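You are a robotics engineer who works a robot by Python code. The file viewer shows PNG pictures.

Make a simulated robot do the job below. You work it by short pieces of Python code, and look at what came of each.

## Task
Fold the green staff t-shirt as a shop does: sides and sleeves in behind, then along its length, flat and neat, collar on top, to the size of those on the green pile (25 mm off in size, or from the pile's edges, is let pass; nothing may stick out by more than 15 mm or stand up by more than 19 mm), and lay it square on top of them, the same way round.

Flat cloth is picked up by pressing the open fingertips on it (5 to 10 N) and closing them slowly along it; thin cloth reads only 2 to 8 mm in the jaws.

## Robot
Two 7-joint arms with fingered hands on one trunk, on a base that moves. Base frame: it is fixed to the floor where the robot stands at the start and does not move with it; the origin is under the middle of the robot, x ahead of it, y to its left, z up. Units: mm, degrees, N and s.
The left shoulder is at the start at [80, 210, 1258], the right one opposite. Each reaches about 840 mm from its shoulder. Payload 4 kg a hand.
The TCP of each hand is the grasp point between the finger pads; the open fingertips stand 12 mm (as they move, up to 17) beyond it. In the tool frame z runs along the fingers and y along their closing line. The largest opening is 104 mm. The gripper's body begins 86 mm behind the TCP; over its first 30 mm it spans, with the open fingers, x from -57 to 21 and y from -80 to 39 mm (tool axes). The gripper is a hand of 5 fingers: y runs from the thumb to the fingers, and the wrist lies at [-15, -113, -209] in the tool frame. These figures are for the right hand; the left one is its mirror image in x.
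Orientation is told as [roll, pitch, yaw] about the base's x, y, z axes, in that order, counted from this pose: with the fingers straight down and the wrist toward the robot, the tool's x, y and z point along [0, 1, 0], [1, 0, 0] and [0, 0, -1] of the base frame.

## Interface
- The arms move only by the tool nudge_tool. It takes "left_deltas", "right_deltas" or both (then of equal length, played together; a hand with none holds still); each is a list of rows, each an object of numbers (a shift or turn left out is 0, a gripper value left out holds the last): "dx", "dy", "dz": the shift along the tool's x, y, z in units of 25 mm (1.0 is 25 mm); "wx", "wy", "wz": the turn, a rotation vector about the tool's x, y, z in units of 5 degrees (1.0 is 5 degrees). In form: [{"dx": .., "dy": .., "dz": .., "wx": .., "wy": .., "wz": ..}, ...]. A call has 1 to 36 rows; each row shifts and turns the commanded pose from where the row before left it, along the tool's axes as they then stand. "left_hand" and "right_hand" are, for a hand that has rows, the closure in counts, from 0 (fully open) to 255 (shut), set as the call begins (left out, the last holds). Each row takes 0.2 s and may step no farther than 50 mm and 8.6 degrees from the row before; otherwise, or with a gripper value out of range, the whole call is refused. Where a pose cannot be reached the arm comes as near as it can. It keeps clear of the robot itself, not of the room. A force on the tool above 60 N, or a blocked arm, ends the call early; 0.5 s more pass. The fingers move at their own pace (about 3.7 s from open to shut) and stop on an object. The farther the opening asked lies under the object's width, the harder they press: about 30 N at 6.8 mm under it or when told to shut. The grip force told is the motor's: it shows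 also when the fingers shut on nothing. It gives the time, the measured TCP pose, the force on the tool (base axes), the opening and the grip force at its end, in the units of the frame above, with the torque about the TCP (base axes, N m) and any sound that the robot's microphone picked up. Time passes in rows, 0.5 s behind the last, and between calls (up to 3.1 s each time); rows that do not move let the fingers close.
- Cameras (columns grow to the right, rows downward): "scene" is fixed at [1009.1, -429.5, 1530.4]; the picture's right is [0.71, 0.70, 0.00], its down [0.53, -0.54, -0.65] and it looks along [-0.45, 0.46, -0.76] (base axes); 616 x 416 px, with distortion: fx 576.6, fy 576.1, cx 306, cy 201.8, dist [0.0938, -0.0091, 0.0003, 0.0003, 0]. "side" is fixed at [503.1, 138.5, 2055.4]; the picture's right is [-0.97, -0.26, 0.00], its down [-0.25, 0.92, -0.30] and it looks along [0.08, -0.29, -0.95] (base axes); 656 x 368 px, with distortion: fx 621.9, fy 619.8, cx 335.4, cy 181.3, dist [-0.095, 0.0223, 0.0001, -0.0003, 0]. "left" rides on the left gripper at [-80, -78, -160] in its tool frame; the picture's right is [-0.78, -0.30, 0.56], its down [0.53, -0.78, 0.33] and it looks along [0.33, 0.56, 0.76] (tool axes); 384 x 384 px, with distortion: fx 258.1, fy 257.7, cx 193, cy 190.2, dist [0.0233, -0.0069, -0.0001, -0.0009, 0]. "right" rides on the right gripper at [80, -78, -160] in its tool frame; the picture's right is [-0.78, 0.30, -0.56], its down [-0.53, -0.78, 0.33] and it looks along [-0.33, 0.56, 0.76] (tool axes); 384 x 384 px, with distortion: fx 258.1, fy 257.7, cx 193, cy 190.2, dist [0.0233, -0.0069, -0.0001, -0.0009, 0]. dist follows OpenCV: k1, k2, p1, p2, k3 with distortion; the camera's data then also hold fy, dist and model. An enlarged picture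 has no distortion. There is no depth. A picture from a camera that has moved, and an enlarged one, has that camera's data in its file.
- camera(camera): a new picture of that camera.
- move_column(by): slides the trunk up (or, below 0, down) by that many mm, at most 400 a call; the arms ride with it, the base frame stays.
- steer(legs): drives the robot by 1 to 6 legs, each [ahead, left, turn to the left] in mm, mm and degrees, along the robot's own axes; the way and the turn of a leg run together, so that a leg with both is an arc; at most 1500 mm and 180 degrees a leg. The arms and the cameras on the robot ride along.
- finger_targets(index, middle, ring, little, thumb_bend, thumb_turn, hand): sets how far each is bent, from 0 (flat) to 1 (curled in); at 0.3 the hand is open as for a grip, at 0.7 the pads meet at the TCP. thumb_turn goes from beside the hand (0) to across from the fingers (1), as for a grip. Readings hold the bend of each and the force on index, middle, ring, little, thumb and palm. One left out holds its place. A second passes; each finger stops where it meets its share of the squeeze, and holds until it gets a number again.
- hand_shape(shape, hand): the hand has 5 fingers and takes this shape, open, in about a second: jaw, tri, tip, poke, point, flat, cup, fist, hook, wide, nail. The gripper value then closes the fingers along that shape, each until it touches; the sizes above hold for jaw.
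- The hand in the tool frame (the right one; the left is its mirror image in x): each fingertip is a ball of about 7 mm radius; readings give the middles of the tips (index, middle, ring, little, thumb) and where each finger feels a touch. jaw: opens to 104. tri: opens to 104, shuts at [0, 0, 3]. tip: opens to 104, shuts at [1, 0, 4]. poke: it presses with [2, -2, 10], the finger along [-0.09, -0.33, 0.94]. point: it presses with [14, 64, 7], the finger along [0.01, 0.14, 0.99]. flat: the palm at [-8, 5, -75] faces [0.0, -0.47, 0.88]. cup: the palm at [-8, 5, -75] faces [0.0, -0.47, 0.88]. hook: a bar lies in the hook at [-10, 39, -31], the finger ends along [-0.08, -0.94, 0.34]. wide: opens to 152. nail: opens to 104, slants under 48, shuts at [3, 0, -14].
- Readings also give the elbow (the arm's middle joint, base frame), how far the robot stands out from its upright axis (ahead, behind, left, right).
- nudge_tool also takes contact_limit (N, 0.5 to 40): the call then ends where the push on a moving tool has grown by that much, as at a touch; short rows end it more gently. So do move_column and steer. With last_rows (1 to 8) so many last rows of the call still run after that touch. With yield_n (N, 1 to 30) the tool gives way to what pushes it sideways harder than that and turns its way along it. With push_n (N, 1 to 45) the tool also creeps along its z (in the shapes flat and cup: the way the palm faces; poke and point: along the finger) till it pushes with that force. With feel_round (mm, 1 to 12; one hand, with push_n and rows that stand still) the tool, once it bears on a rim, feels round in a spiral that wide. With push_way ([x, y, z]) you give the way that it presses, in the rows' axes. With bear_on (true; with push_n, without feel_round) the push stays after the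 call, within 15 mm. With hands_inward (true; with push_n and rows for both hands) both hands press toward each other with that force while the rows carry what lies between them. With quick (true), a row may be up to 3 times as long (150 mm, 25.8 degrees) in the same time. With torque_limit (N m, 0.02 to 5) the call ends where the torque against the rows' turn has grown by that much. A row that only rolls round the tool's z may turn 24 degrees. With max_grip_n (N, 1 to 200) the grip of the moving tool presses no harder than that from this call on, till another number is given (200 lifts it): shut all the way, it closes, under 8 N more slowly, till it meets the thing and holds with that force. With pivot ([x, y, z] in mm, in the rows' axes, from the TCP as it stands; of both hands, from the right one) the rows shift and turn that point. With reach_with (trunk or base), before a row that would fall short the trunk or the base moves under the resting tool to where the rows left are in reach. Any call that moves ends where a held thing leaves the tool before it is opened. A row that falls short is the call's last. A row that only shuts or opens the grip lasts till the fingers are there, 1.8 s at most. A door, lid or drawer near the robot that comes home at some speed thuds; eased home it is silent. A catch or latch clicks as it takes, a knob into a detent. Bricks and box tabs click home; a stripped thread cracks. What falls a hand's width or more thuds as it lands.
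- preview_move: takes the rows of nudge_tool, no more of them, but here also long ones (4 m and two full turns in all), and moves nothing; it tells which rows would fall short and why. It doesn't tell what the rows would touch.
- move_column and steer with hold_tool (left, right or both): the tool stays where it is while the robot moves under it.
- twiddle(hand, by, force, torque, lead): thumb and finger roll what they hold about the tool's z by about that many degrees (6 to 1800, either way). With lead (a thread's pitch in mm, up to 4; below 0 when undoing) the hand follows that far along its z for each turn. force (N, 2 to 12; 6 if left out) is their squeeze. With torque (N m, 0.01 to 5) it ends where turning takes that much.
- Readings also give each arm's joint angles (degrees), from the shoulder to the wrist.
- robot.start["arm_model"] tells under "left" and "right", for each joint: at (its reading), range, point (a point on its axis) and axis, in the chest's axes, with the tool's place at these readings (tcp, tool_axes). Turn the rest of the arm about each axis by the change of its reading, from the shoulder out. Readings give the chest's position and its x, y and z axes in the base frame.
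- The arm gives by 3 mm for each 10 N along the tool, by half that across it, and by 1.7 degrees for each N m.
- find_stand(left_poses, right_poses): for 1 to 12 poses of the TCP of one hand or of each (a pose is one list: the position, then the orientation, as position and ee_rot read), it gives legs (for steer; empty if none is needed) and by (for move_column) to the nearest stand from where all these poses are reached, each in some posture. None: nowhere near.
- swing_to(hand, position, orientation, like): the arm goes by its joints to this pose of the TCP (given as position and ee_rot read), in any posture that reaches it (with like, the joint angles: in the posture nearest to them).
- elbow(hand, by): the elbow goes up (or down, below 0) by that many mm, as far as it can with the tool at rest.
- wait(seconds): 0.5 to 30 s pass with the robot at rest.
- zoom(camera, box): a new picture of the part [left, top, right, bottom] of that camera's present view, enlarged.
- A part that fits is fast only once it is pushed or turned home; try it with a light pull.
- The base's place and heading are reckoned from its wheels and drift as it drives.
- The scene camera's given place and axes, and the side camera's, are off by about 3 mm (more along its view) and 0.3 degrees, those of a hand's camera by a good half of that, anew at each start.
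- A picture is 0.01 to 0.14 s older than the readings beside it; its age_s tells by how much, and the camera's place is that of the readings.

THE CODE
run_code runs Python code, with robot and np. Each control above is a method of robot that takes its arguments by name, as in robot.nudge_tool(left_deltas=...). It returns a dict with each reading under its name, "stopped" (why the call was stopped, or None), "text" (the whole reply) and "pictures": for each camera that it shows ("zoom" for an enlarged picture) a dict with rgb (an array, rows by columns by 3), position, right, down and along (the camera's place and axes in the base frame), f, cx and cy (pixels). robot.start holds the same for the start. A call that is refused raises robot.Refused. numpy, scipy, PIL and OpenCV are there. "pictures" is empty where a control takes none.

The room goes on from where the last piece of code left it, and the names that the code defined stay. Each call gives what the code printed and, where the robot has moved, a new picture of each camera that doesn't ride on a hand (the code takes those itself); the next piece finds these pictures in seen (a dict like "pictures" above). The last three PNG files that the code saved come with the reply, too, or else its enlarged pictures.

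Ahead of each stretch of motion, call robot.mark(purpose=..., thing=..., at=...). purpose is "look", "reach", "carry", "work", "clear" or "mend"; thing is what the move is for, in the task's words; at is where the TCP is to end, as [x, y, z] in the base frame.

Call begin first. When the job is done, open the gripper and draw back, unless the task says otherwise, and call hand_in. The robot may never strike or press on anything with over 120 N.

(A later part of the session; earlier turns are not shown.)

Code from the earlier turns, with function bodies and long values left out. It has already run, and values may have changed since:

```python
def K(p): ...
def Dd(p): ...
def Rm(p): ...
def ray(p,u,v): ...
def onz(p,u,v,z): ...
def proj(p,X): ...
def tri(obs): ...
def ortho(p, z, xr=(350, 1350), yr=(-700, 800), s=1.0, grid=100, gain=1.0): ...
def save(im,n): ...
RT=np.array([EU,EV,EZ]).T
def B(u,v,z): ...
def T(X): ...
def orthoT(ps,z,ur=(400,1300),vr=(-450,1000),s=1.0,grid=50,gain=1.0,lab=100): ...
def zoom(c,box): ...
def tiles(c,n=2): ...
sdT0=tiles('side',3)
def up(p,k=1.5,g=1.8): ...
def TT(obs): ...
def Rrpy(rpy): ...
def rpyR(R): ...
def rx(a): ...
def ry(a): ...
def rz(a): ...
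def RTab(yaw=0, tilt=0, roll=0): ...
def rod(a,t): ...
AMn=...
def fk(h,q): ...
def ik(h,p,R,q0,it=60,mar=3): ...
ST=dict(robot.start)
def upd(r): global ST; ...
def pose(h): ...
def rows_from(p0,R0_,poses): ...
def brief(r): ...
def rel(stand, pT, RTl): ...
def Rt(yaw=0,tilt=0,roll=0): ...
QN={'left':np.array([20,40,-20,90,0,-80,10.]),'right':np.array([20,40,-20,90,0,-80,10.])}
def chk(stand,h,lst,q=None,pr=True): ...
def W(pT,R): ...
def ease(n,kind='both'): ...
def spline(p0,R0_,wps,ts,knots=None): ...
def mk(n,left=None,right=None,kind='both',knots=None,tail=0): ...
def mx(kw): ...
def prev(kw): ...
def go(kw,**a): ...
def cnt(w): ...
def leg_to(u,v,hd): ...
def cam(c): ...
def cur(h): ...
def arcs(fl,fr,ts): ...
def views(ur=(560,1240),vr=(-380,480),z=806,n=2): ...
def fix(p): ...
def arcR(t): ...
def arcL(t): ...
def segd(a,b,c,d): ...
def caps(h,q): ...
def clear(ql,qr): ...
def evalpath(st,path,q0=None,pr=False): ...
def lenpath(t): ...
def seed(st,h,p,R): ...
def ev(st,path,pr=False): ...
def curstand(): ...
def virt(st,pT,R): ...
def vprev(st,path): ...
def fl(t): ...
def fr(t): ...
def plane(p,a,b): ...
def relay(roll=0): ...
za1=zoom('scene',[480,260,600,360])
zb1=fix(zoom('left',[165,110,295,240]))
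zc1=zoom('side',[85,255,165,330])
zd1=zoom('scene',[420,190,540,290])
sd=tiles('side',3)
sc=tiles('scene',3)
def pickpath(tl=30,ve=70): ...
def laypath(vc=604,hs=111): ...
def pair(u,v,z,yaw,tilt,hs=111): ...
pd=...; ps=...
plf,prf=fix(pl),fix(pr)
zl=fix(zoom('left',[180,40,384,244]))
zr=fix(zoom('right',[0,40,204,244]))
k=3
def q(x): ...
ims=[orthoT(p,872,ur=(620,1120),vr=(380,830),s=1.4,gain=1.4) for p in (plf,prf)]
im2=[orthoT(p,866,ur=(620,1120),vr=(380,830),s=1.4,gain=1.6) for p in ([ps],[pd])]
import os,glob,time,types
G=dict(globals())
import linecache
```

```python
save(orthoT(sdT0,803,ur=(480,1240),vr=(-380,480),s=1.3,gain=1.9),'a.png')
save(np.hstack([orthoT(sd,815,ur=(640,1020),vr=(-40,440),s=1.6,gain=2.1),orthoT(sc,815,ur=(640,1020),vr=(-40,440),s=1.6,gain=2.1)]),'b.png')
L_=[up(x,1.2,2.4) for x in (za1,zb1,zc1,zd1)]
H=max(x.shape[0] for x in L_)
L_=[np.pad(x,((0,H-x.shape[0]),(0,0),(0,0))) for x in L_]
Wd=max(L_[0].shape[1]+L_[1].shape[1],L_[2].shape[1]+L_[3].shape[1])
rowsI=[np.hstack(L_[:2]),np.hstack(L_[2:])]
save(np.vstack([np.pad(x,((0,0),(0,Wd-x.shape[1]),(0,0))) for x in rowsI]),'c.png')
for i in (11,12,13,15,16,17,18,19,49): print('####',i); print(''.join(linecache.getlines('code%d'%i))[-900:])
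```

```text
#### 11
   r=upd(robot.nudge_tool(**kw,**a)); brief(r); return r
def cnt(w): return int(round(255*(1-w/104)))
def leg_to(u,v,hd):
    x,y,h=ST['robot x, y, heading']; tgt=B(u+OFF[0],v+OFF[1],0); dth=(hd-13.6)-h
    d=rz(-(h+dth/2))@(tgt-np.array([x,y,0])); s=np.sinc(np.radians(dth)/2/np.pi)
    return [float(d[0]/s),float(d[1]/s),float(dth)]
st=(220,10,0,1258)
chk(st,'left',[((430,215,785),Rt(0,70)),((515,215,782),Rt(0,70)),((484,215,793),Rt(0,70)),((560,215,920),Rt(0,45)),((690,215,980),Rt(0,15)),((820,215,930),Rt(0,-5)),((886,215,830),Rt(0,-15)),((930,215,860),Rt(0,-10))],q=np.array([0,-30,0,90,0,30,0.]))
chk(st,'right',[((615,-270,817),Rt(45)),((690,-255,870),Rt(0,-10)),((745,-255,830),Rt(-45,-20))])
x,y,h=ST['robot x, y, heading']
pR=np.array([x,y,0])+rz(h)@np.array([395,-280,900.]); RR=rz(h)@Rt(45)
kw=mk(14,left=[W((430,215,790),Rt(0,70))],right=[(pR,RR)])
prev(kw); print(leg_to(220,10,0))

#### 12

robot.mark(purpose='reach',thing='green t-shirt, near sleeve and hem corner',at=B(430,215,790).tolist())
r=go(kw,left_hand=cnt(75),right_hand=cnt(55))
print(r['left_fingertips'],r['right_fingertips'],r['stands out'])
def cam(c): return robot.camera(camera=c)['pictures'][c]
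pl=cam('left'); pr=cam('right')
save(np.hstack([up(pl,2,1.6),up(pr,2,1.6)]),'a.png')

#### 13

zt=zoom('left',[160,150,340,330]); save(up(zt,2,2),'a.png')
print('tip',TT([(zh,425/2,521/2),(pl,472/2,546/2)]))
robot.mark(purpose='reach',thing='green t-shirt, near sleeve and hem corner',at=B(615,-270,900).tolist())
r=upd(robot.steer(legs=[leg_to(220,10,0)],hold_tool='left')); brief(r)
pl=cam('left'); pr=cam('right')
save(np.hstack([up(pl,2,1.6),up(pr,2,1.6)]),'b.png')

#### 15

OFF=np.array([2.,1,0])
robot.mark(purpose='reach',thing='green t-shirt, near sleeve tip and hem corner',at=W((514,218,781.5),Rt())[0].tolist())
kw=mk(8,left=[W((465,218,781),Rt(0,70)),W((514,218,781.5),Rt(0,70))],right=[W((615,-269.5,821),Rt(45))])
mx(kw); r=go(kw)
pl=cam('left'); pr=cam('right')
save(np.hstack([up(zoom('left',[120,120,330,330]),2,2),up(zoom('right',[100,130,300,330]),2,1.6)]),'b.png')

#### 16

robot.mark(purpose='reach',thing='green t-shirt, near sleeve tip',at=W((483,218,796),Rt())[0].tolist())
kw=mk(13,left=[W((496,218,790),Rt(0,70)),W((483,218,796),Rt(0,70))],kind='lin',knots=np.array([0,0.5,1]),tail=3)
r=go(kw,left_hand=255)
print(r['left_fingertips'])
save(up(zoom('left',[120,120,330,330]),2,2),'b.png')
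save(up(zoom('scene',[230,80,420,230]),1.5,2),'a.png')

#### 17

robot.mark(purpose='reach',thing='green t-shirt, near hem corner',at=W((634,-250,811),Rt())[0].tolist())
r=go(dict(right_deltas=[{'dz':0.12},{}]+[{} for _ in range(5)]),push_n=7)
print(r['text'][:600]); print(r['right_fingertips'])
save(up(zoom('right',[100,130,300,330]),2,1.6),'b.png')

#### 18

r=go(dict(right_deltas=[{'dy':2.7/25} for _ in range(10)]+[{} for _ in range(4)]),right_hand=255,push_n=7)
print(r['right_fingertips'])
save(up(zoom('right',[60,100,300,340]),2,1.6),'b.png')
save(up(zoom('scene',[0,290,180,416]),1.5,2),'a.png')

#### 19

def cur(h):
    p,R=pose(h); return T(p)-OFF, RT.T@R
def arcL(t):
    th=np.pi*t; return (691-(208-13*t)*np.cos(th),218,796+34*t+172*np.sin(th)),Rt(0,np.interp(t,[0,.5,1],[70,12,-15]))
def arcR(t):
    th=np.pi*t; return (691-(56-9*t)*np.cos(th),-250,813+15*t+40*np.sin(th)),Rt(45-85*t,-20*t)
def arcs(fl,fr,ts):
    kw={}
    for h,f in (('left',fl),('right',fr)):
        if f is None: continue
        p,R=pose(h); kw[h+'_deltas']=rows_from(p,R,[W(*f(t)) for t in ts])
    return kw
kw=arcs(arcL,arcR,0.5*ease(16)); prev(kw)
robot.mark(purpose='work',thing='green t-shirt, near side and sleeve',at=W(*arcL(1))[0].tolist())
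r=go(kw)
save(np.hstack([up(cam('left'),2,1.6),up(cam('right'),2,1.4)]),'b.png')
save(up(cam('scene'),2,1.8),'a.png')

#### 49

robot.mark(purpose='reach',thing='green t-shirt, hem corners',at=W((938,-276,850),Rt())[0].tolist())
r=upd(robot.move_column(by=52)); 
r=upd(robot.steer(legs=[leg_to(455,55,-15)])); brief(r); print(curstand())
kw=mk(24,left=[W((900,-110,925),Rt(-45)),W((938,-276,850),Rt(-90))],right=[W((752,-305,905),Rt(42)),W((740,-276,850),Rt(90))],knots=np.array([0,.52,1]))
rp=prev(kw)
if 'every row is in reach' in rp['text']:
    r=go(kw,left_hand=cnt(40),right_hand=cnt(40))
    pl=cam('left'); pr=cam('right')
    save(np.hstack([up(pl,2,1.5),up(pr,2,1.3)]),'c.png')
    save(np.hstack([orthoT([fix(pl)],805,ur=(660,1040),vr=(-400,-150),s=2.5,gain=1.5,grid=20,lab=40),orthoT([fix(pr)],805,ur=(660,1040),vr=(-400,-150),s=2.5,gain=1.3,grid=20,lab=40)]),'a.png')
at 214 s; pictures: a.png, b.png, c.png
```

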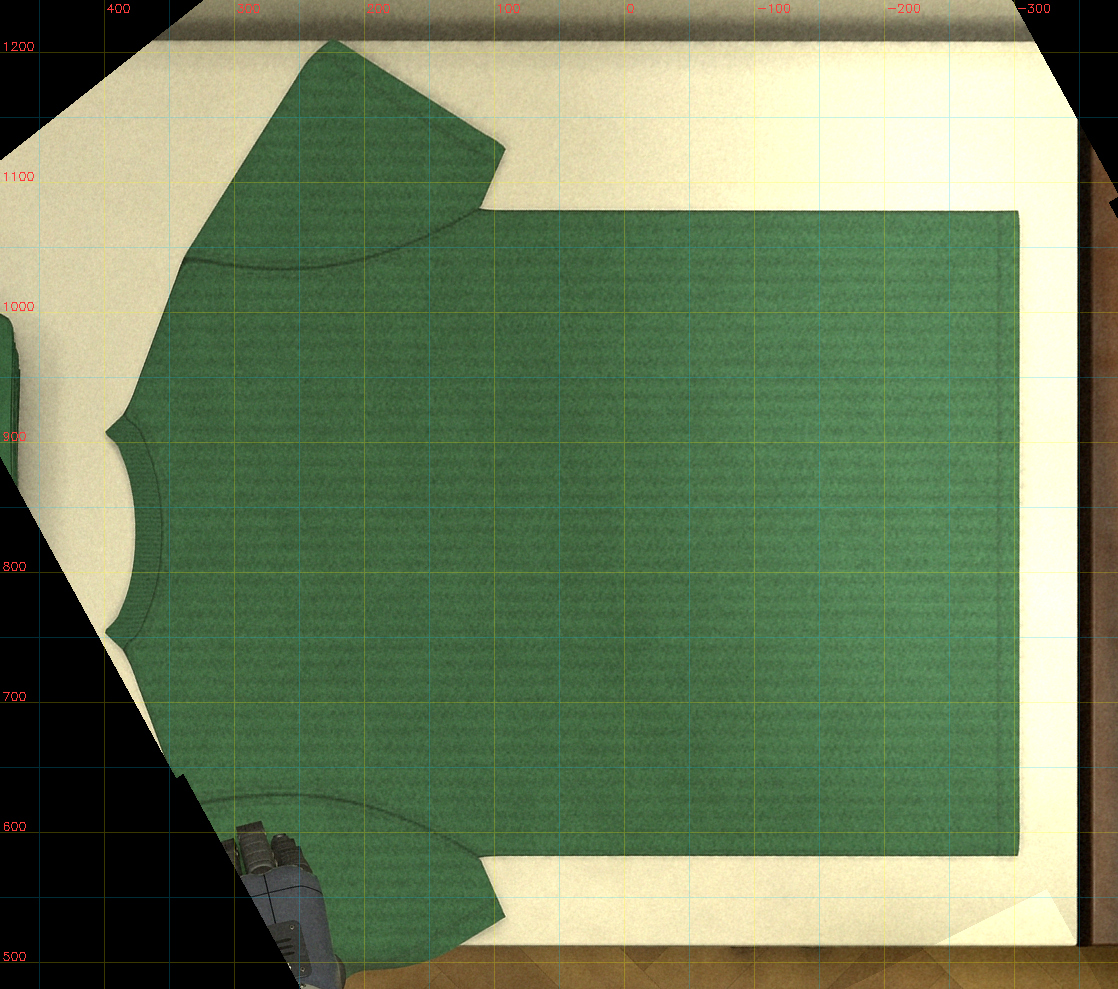

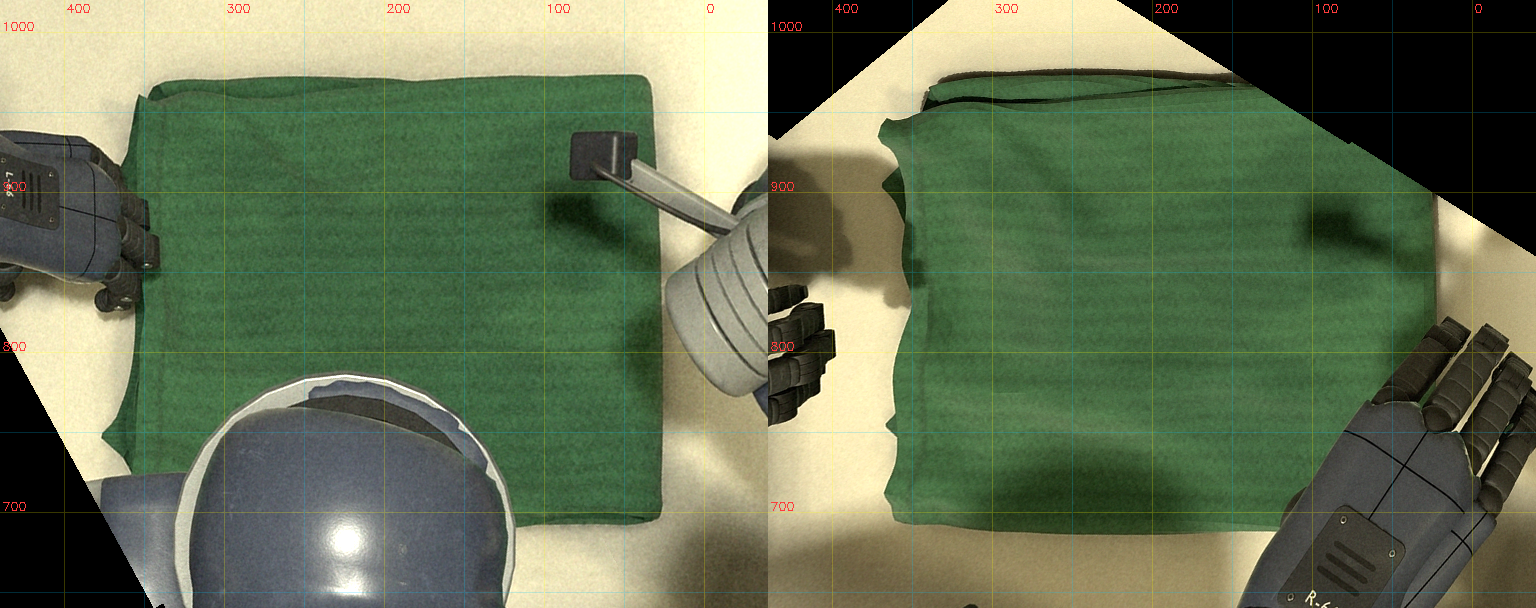

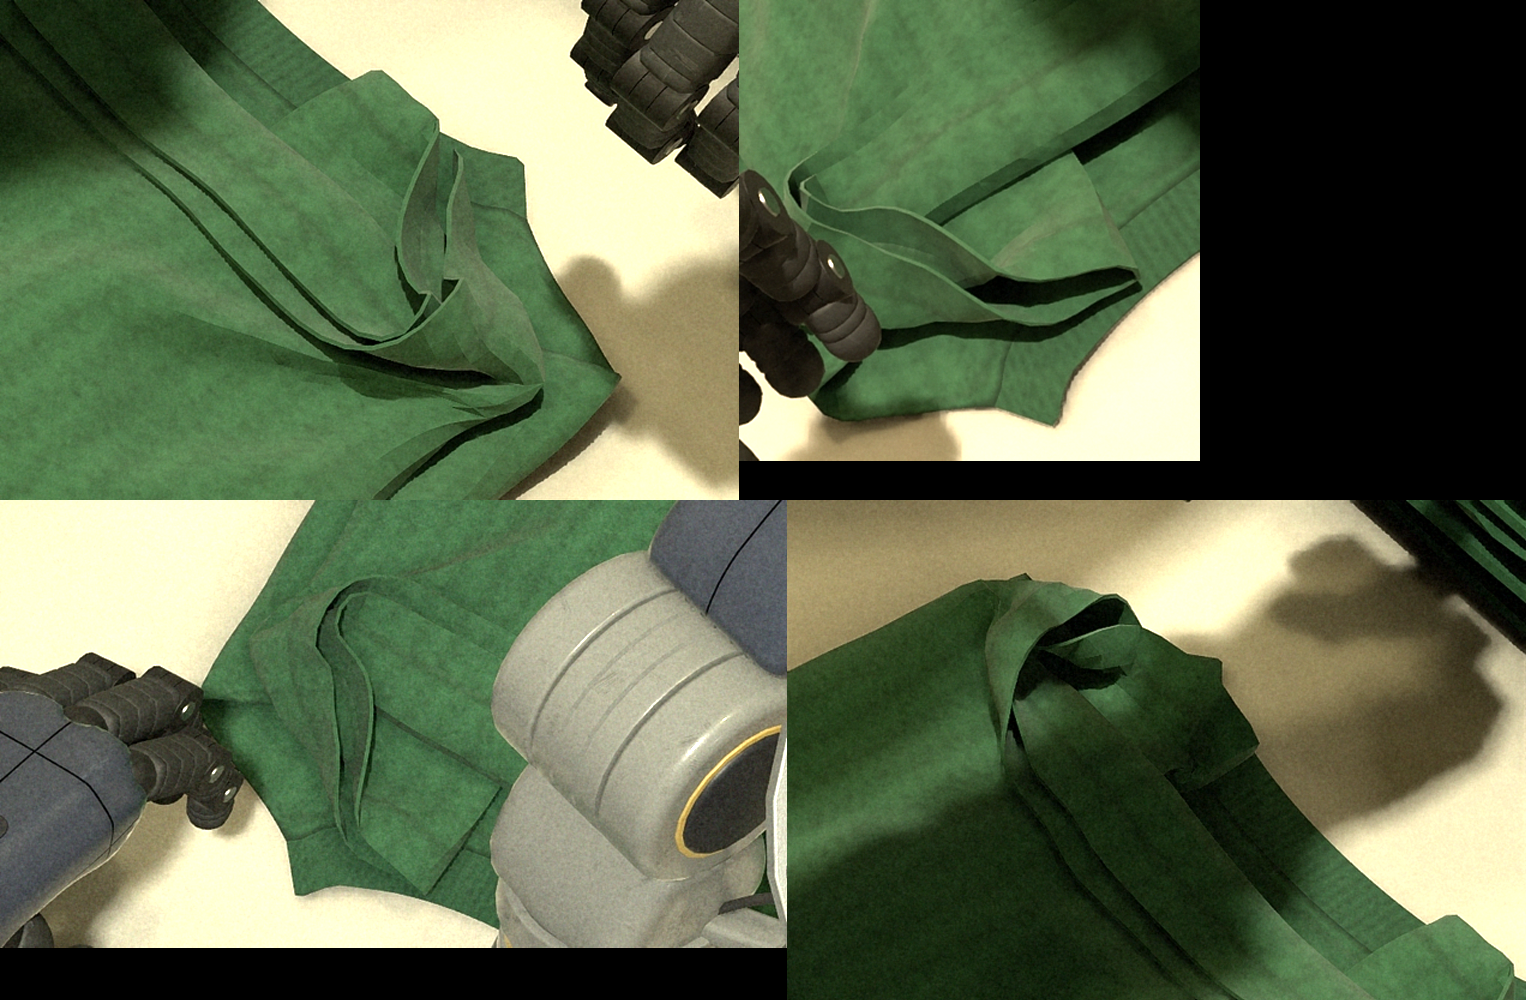

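```python
print(AMn['left']['rg'],QN)
def pp(u,v,z,tilt,hs=111,yaw=0):
    d=np.array([-np.sin(np.radians(yaw)),np.cos(np.radians(yaw)),0])*hs; c=np.array([u,v,z],float)
    return ((c+d,Rt(yaw,tilt)),(c-d,Rt(yaw,tilt)))
vc=140
seqs=dict(
 lay=[pp(620,vc,1215,25),pp(600,vc,1160,25),pp(680,vc,1040,20),pp(780,vc,920,10),pp(880,vc,825,0)],
 peel=[pp(590,vc,830,0,120),pp(700,vc,960,5,120),pp(850,vc,1000,15,120),pp(1050,vc,830,25,120)],
 t2=[pp(560,vc,830,20),pp(470,vc,810,55),pp(497,vc,800,60),pp(520,vc,900,50),pp(620,vc,1080,35),pp(680,vc,1215,25)])
ql=np.array(ST['left_joint angles']); qr=np.array(ST['right_joint angles'])
for ub in (120,170,220,270):
  for zc in (1150,1250,1350):
    print(ub,zc,{k:evalpath((ub,vc,0,zc),s)[0] for k,s in seqs.items()})
```

```text
[[-107.  107.]
 [ -66.  124.]
 [-147.  147.]
 [   2.  147.]
 [-164.  164.]
 [-115.  115.]
 [-172.  172.]] {'left': array([ 20.,  40., -20.,  90.,   0., -80.,  10.]), 'right': array([ 20.,  40., -20.,  90.,   0., -80.,  10.])}
120 1150 {'lay': {'e': 0, 'm': 5, 'c': 22, 'z': 1063}, 'peel': {'e': 151, 'm': 3, 'c': 40, 'z': 855}, 't2': {'e': 233, 'm': 3, 'c': -103, 'z': 862}}
120 1250 {'lay': {'e': 22, 'm': 3, 'c': 19, 'z': 974}, 'peel': {'e': 362, 'm': 3, 'c': 37, 'z': 950}, 't2': {'e': 0, 'm': 15, 'c': 22, 'z': 967}}
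120 1350 {'lay': {'e': 291, 'm': 3, 'c': -18, 'z': 1054}, 'peel': {'e': 532, 'm': 3, 'c': 40, 'z': 1050}, 't2': {'e': 0, 'm': 25, 'c': 22, 'z': 1058}}
170 1150 {'lay': {'e': 0, 'm': 8, 'c': 22, 'z': 1047}, 'peel': {'e': 249, 'm': 3, 'c': -28, 'z': 850}, 't2': {'e': 198, 'm': 3, 'c': -102, 'z': 889}}
170 1250 {'lay': {'e': 40, 'm': 3, 'c': -42, 'z': 973}, 'peel': {'e': 104, 'm': 3, 'c': 40, 'z': 955}, 't2': {'e': 97, 'm': 3, 'c': -103, 'z': 971}}
170 1350 {'lay': {'e': 27, 'm': 3, 'c': 10, 'z': 1050}, 'peel': {'e': 433, 'm': 3, 'c': 40, 'z': 1055}, 't2': {'e': 0, 'm': 18, 'c': 22, 'z': 1083}}
220 1150 {'lay': {'e': 0, 'm': 6, 'c': 22, 'z': 1041}, 'peel': {'e': 0, 'm': 5, 'c': 40, 'z': 854}, 't2': {'e': 183, 'm': 3, 'c': -102, 'z': 932}}
220 1250 {'lay': {'e': 5, 'm': 3, 'c': -94, 'z': 963}, 'peel': {'e': 170, 'm': 3, 'c': -35, 'z': 959}, 't2': {'e': 60, 'm': 3, 'c': -104, 'z': 1006}}
220 1350 {'lay': {'e': 7, 'm': 3, 'c': 18, 'z': 1051}, 'peel': {'e': 315, 'm': 3, 'c': -84, 'z': 1050}, 't2': {'e': 0, 'm': 10, 'c': -88, 'z': 1092}}
270 1150 {'lay': {'e': 9, 'm': 3, 'c': 22, 'z': 1041}, 'peel': {'e': 22, 'm': 3, 'c': 35, 'z': 877}, 't2': {'e': 44, 'm': 3, 'c': -93, 'z': 889}}
270 1250 {'lay': {'e': 36, 'm': 3, 'c': -102, 'z': 950}, 'peel': {'e': 0, 'm': 20, 'c': 40, 'z': 951}, 't2': {'e': 55, 'm': 3, 'c': -102, 'z': 1070}}
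270 1350 {'lay': {'e': 50, 'm': 3, 'c': -22, 'z': 1049}, 'peel': {'e': 159, 'm': 3, 'c': -63, 'z': 1056}, 't2': {'e': 0, 'm': 5, 'c': -90, 'z': 1099}}
at 214 s; pictures: none, as the robot has not moved
```

```python
def vp(st,path):
    kw={}
    for i,h in enumerate(('left','right')):
        p,R=pose(h); kw[h+'_deltas']=rows_from(p,R,[virt(st,*w[i]) for w in path])
    try: r=robot.preview_move(**kw)
    except robot.Refused as e: return 'REF '+str(e)[:100]
    return ' | '.join(l for l in r['text'].split('\n') if 'fingertips' not in l)[:420]
lay=[pp(660,vc,1215,25),pp(590,vc,1160,25),pp(670,vc,1040,20),pp(760,vc,920,10),pp(850,vc,825,0)]
peel=[pp(700,vc,900,0,120),pp(565,vc,830,0,120),pp(680,vc,950,5,120),pp(830,vc,990,15,120),pp(1010,vc,830,25,120)]
t2=[pp(700,vc,950,10),pp(560,vc,830,10),pp(470,vc,810,50),pp(497,vc,800,55),pp(520,vc,900,50),pp(620,vc,1080,35),pp(680,vc,1215,25)]
for st in [(150,vc,0,1200),(200,vc,0,1200),(200,vc,0,1270),(240,vc,0,1250),(150,vc,0,1300)]:
    print(st)
    print('  lay ',vp(st,lay)); print('  peel',vp(st,peel)); print('  t2  ',vp(st,t2))
```

```text
(150, 140, 0, 1200)
  lay  every row is in reach
  peel left hand would fall short: row 5 (row 5: joint 4 at its end (1 is at the shoulder); short by 38.0 mm and 1.0 degrees; the last pose is in reach with the trunk moved by -150.0 mm; with reach_with the robot looks for a place from which the rows are in reach) | right hand would fall short: row 5 (row 5: joint 4 at its end (1 is at the shoulder); short by 42.0 mm and 2.0 degrees; the last pose is in reach with the trunk
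  t2   left hand would fall short: row 3, 4, 5, 6 (row 3: joint 3 at its end (1 is at the shoulder); short by 55.0 mm and 24.0 degrees; another posture of the arm reaches the last pose; with reach_with the robot looks for a place from which the rows are in reach)
(200, 140, 0, 1200)
  lay  every row is in reach
  peel every row is in reach
  t2   left hand would fall short: row 3, 4, 5, 6, 7 (row 3: joint 3 at its end (1 is at the shoulder); short by 72.0 mm and 31.0 degrees; another posture of the arm reaches the last pose; with reach_with the robot looks for a place from which the rows are in reach) | right hand would fall short: row 6, 7 (row 6: the arm would meet the robot's body; short by 46.0 mm and 3.0 degrees; another posture of the arm reaches the la
(200, 140, 0, 1270)
  lay  every row is in reach
  peel left hand would fall short: row 5 (row 5: joint 4 at its end (1 is at the shoulder); short by 20.0 mm and 1.0 degrees; the last pose is in reach with the trunk moved by -50.0 mm; with reach_with the robot looks for a place from which the rows are in reach) | right hand would fall short: row 5 (row 5: the arm is stretched; short by 32.0 mm and 1.0 degrees; the last pose is in reach with the trunk moved by -50.0 mm; wi
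  t2   left hand would fall short: row 3, 4, 5, 6 (row 3: joint 3 at its end (1 is at the shoulder); short by 83.0 mm and 36.0 degrees; another posture of the arm reaches the last pose; with reach_with the robot looks for a place from which the rows are in reach)
(240, 140, 0, 1250)
  lay  left hand would fall short: row 2, 3 (row 2: the arm would meet the robot's body; short by 28.0 mm and 0.0 degrees; another posture of the arm reaches the last pose; with reach_with the robot looks for a place from which the rows are in reach) | right hand would fall short: row 2, 3 (row 2: the arm would meet the robot's body; short by 25.0 mm and 0.0 degrees; another posture of the arm reaches the last pose; with re
  peel every row is in reach
  t2   left hand would fall short: row 2, 3, 4, 5, 6, 7 (row 2: joint 3 at its end (1 is at the shoulder); short by 4.0 mm and 0.0 degrees; another posture of the arm reaches the last pose; with reach_with the robot looks for a place from which the rows are in reach) | right hand would fall short: row 6, 7 (row 6: the arm would meet the robot's body; short by 28.0 mm and 2.0 degrees; another posture of the arm reaches the l
(150, 140, 0, 1300)
  lay  every row is in reach
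  peel left hand would fall short: row 5 (row 5: joint 4 at its end (1 is at the shoulder); short by 82.0 mm and 3.0 degrees; the last pose is in reach with the trunk moved by -250.0 mm; with reach_with the robot looks for a place from which the rows are in reach) | right hand would fall short: row 5 (row 5: the arm is stretched; short by 89.0 mm and 4.0 degrees; the last pose is in reach with the trunk moved by -250.0 mm; 
  t2   left hand would fall short: row 3, 4, 5, 6 (row 3: joint 3 at its end (1 is at the shoulder); short by 68.0 mm and 29.0 degrees; another posture of the arm reaches the last pose; with reach_with the robot looks for a place from which the rows are in reach)
at 214 s; pictures: scene, side
```

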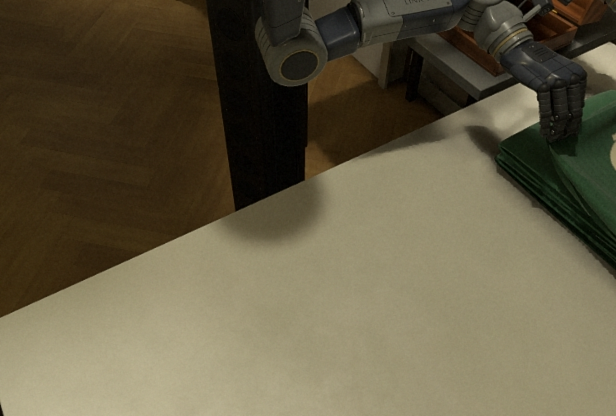

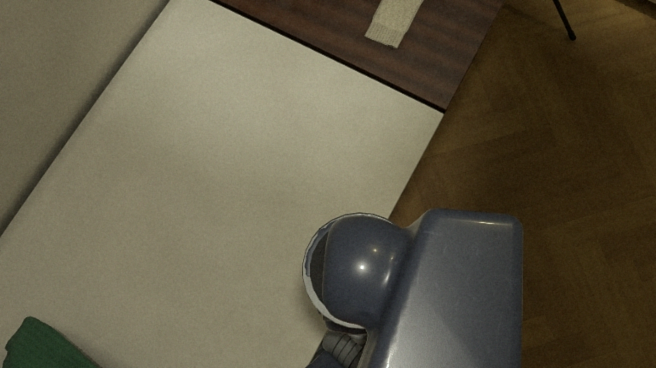

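```python
c=curstand(); print(c)
cu,cv=c[0]+460*np.cos(np.radians(c[2])),c[1]+460*np.sin(np.radians(c[2]))
wp=[pair(785,605,1030,0,31),pair(830,603,1140,0,28),pair(822,585,1215,4,25),pair(cu,cv,1225,c[2],25)]
kw=mk(24,left=[w[0] for w in wp],right=[w[1] for w in wp],kind='both')
rp=prev(kw)
if 'every row is in reach' in rp['text']:
    robot.mark(purpose='mend',thing='folded green staff t-shirt, side folds opened at the shoulders: back to the table',at=W((850,29,825),Rt())[0].tolist())
    r=go(kw)
    print(r['left_fingertips'],r['right_fingertips'])
    lg=leg_to(200,140,0); print(lg)
    pl=cam('left'); pr=cam('right')
    save(np.hstack([up(pl,2,1.3),up(pr,2,1.3)]),'lr.png'); save(up(cam('scene'),2,1.6),'s.png')
```

```text
(np.float64(329.36700622133634), np.float64(296.9788147705123), 23.7, 1320.6)
left_deltas 24 max mm 31.0 max deg 3.1
right_deltas 24 max mm 27.2 max deg 3.7
every row is in reach
left fingertips at the last pose, as now bent (base frame): [[841.0, 401.0, 1223.0], [837.0, 418.0, 1221.0], [829.0, 435.0, 1224.0], [823.0, 449.0, 1237.0], [827.0, 407.0, 1220.0]]
right fingertips at the last pose, as now bent (base frame): [[879.0, 197.0, 1223.0], [877.0, 177.0, 1221.0], [878.0, 161.0, 1225.0], [876.0, 146.0, 1237.0], [863.0, 194.0, 1217.0]]
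stopped None t 219.8 base [401.8, 217.6, 10.1] chest [403.3, 220.6, 1320.0]
left T [ 714.5  592.3 1225.3] rpyT [ -0.2 -25.1  23.6] F [ 0.9 -0.3 -0.8] w 0.0 g 30.2 ff [0.0, 0.1, 0.0, 0.0, 0.0, 0.0] q [43.3, 101.0, -80.3, 132.0, 42.4, -89.6, 90.2] elb [ 427.  810. 1374.]
right T [ 804.3  388.  1225.2] rpyT [ -0.4 -25.1  23.3] F [-0.1  0.9  3.3] w 0.0 g 29.8 ff [0.0, 0.0, 0.1, 0.1, 0.0, 0.0] q [-65.9, 49.5, 44.9, 131.6, -41.3, -91.1, -21.4] elb [ 484.  365. 1115.]
[[-7.1, 4.5, 4.6], [10.1, 3.2, 6.1], [27.7, 0.6, 0.8], [42.5, 2.3, -12.3], [0.8, -8.2, 2.5]] [[7.1, 5.6, 5.3], [-10.8, -1.1, 4.4], [-28.0, 0.7, 0.3], [-43.1, 1.7, -12.9], [8.0, -11.8, 2.6]]
[-159.98375719118712, -127.97826188652944, -23.7]
at 221 s; pictures: scene, side, lr.png, s.png
```

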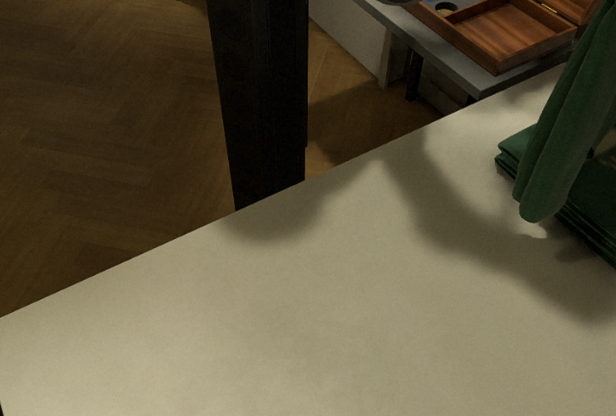

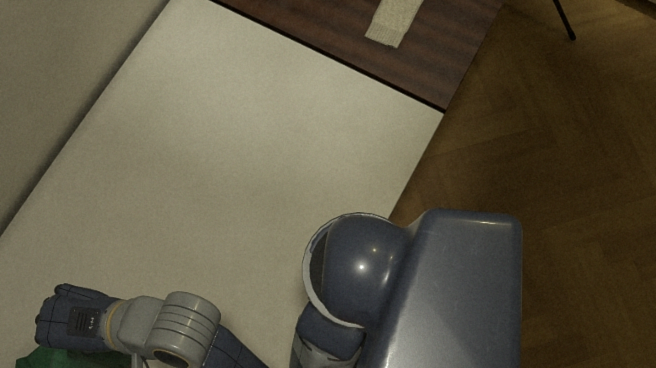

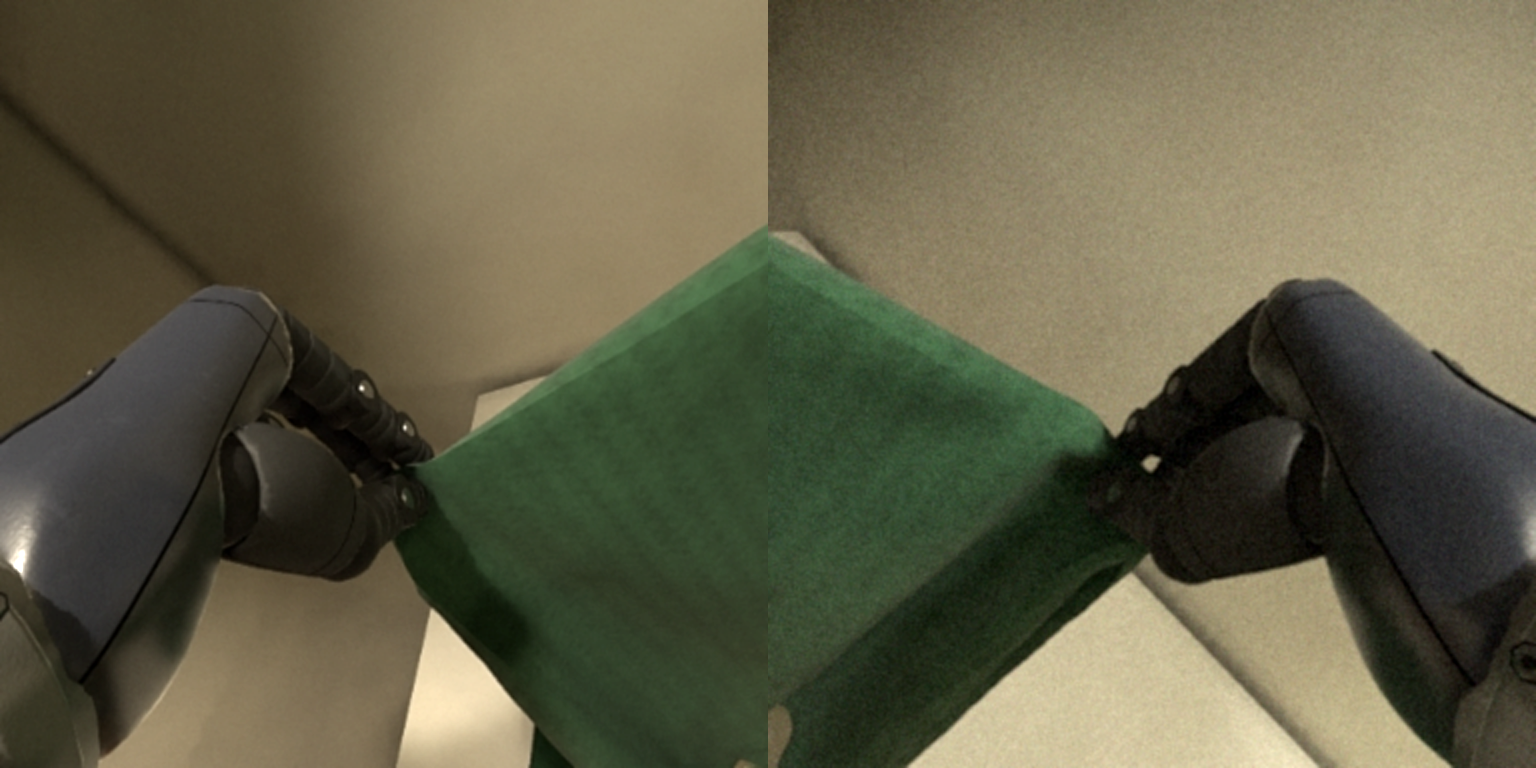

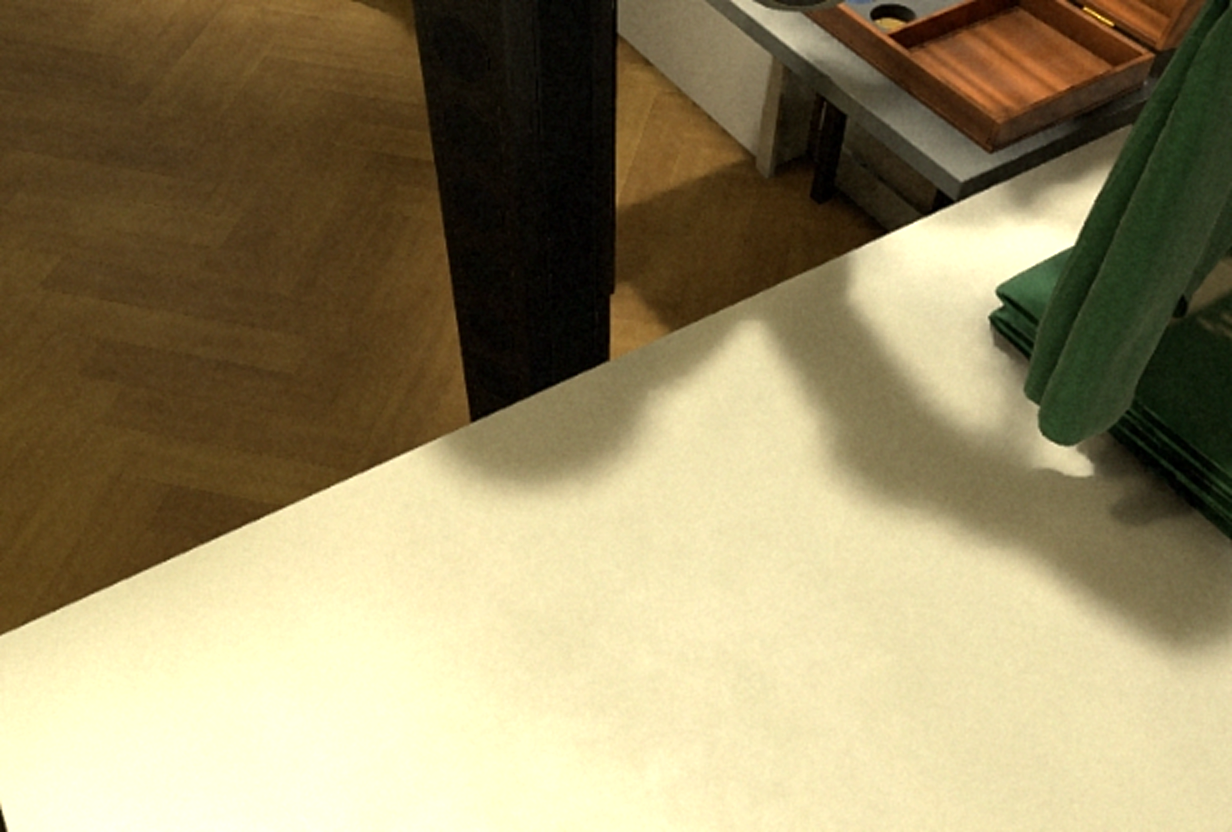

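```python
r=upd(robot.steer(legs=[lg])); brief(r); print(curstand(),r['stands out'])
print(r['left_fingertips'],r['right_fingertips'])
pl=cam('left'); pr=cam('right'); ps=cam('scene'); pd=cam('side')
save(np.hstack([up(pl,2,1.3),up(pr,2,1.3)]),'lr.png'); save(up(ps,2,1.8),'s.png'); save(up(pd,2,1.8),'d.png')
```

```text
stopped None t 226.8 base [231.0, 94.3, -14.8] chest [234.2, 96.1, 1320.7]
left T [ 662.5  252.1 1226.3] rpyT [ -0.1 -25.2  -0.8] F [ 0.6 -0.9  0.6] w 0.0 g 30.1 ff [0.0, 0.1, 0.1, 0.1, 0.1, 0.0] q [42.0, 94.9, -77.9, 132.0, 39.3, -93.7, 85.7] elb [ 500.  569. 1342.]
right T [ 660.2   29.6 1225.6] rpyT [ -0.1 -25.1  -1. ] F [-0.4  0.5  2.4] w 0.0 g 30.1 ff [0.1, 0.0, 0.0, 0.0, 0.0, 0.0] q [-65.9, 49.4, 45.1, 131.7, -40.9, -91.1, -21.4] elb [ 360.  142. 1115.]
(np.float64(192.34908986806997), np.float64(136.9737504812552), -1.200000000000001, 1320.7) [480.0, 270.0, 490.0, 300.0]
[[-7.1, 4.5, 4.6], [10.1, 3.2, 6.1], [27.7, 0.6, 0.8], [42.5, 2.3, -12.3], [0.8, -8.2, 2.5]] [[7.1, 5.6, 5.3], [-11.2, 0.1, 4.6], [-28.0, 0.7, 0.3], [-43.1, 1.7, -12.9], [7.2, -10.0, 2.4]]
at 227 s; pictures: scene, side, lr.png, s.png, d.png
```

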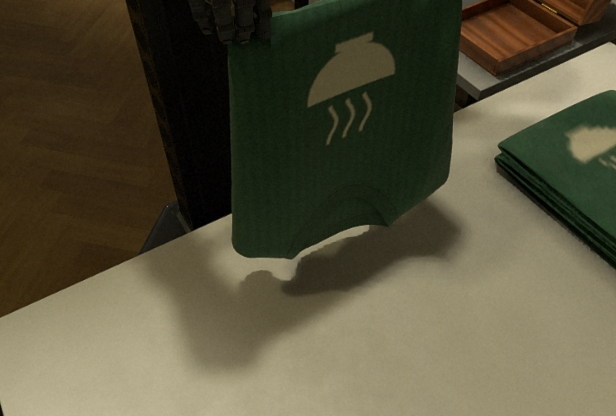

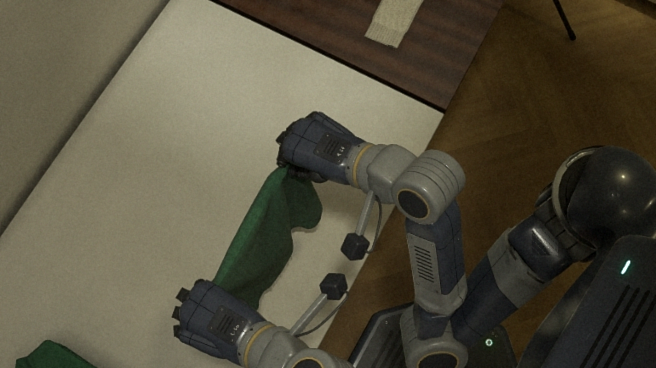

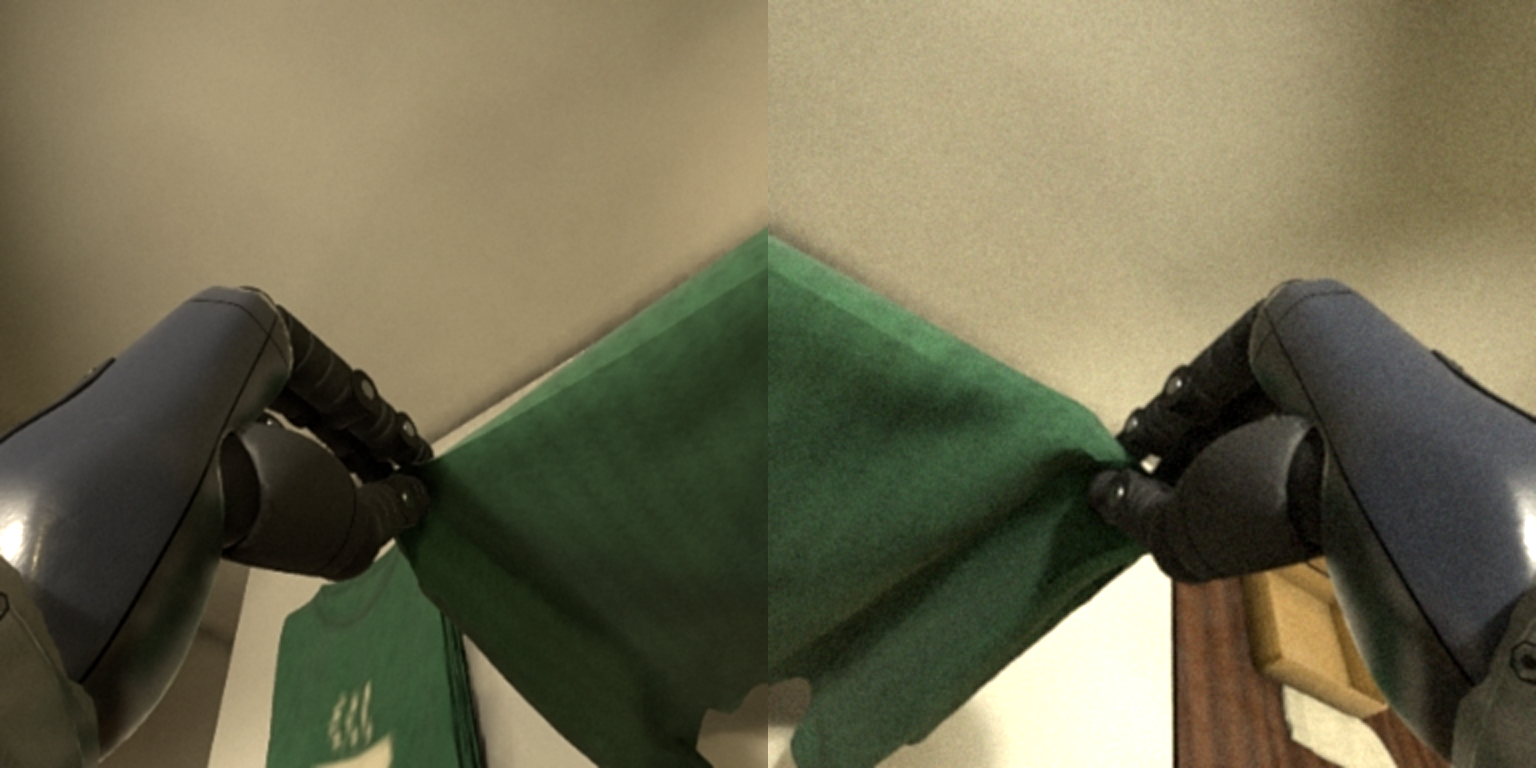

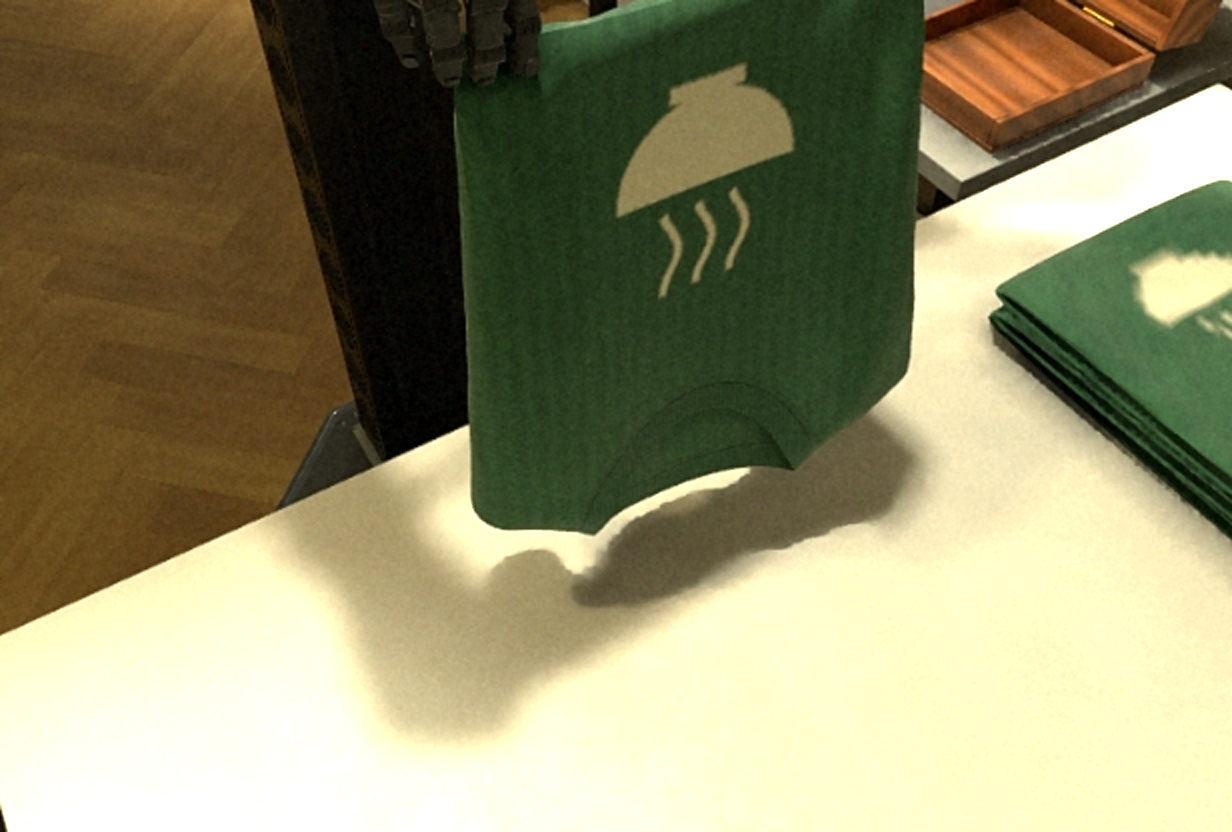

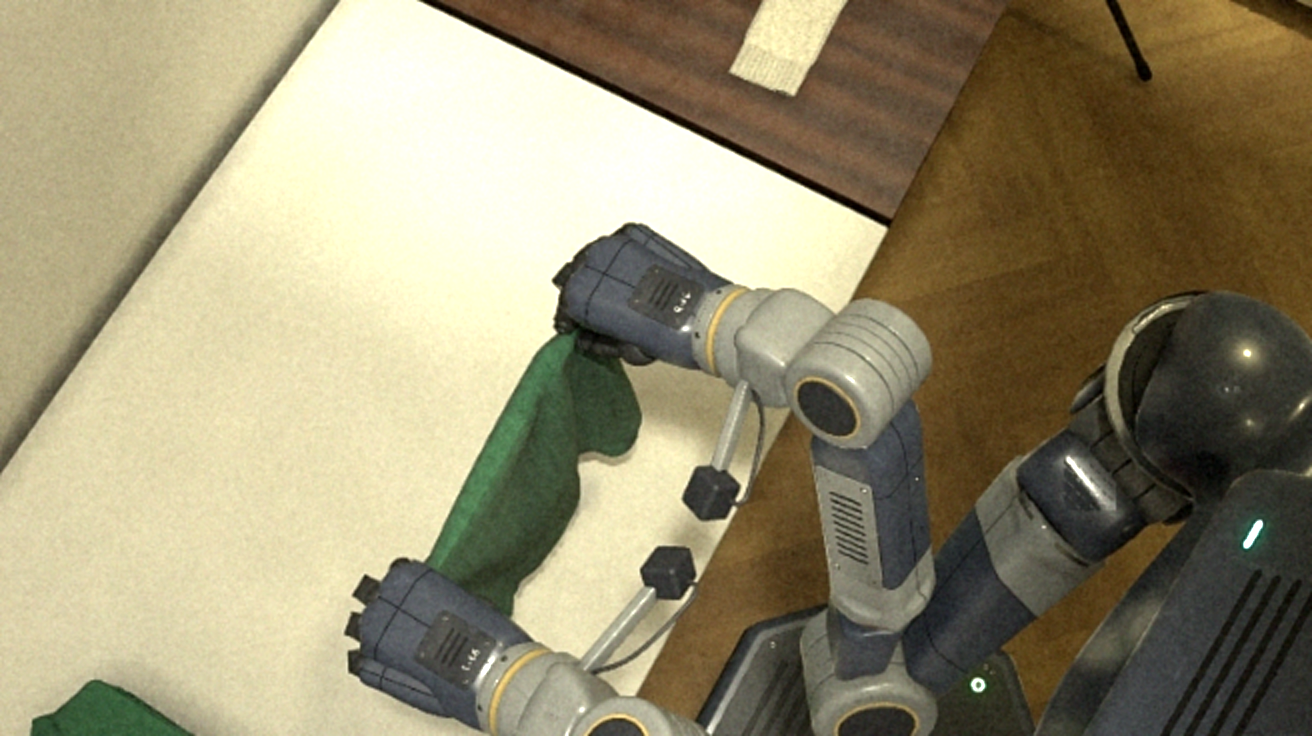

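```python
for p,pts in ((pl,[(440,440),(500,402),(560,365),(590,347),(245,570),(215,760),(487,765),(468,650)]),(pr,[(1174-768,600),(1174-768,680),(1174-768,760),(1145-768,560)])):
    for x,y in pts: print((x,y),np.round(T(onz(p,x/2-0.25,y/2-0.25,800)),0))
# hanging outline from the scene camera, on planes of constant u
def onu(p,x,y,u):
    o,d=ray(p,x,y); o=T(o); d=RT.T@d; return o+d*(u-o[0])/d[0]
for x,y in [(455,100),(470,480),(478,515),(595,533),(795,468),(908,372),(922,100)]:
    print((x,y),[np.round(onu(ps,x/2,y/2,u)) for u in (640,660,680)])
vc=135
P_=[(600,1205,17),(566,1168,12),(600,1125,12),(685,1065,12),(760,1000,10),(835,905,6),(880,845,2),(895,824,0)]
wp=[pair(u,vc,z,0,t) for u,z,t in P_]
kw=mk(32,left=[w[0] for w in wp],right=[w[1] for w in wp],kind='both')
rp=prev(kw)
```

```text
(440, 440) [1218.  451.  800.]
(500, 402) [1220.  326.  800.]
(560, 365) [1219.  212.  800.]
(590, 347) [1218.  160.  800.]
(245, 570) [1195.  942.  800.]
(215, 760) [860. 913. 800.]
(487, 765) [737. 470. 800.]
(468, 650) [851. 469. 800.]
(406, 600) [ 971. -349.  800.]
(406, 680) [ 857. -348.  800.]
(406, 760) [ 769. -346.  800.]
(377, 560) [1013. -292.  800.]
(455, 100) [array([ 640.,    6., 1199.]), array([ 660.,   -3., 1214.]), array([ 680.,  -11., 1229.])]
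(470, 480) [array([640., -17., 909.]), array([660., -25., 937.]), array([680., -32., 965.])]
(478, 515) [array([640., -15., 867.]), array([660., -23., 897.]), array([680., -30., 927.])]
(595, 533) [array([640.,  79., 771.]), array([660.,  67., 805.]), array([680.,  55., 839.])]
(795, 468) [array([640., 286., 711.]), array([660., 265., 748.]), array([680., 244., 785.])]
(908, 372) [array([640., 401., 771.]), array([660., 375., 805.]), array([680., 348., 840.])]
(922, 100) [array([ 640.,  333., 1077.]), array([ 660.,  310., 1098.]), array([ 680.,  287., 1118.])]
left_deltas 32 max mm 25.3 max deg 2.1
right_deltas 32 max mm 25.2 max deg 2.2
every row is in reach
left fingertips at the last pose, as now bent (base frame): [[944.0, 27.0, 818.0], [946.0, 44.0, 817.0], [947.0, 63.0, 822.0], [953.0, 77.0, 835.0], [933.0, 38.0, 821.0]]
right fingertips at the last pose, as now bent (base frame): [[897.0, -174.0, 818.0], [887.0, -190.0, 819.0], [883.0, -207.0, 823.0], [881.0, -221.0, 836.0], [881.0, -169.0, 820.0]]
at 230 s; pictures: scene, side
```

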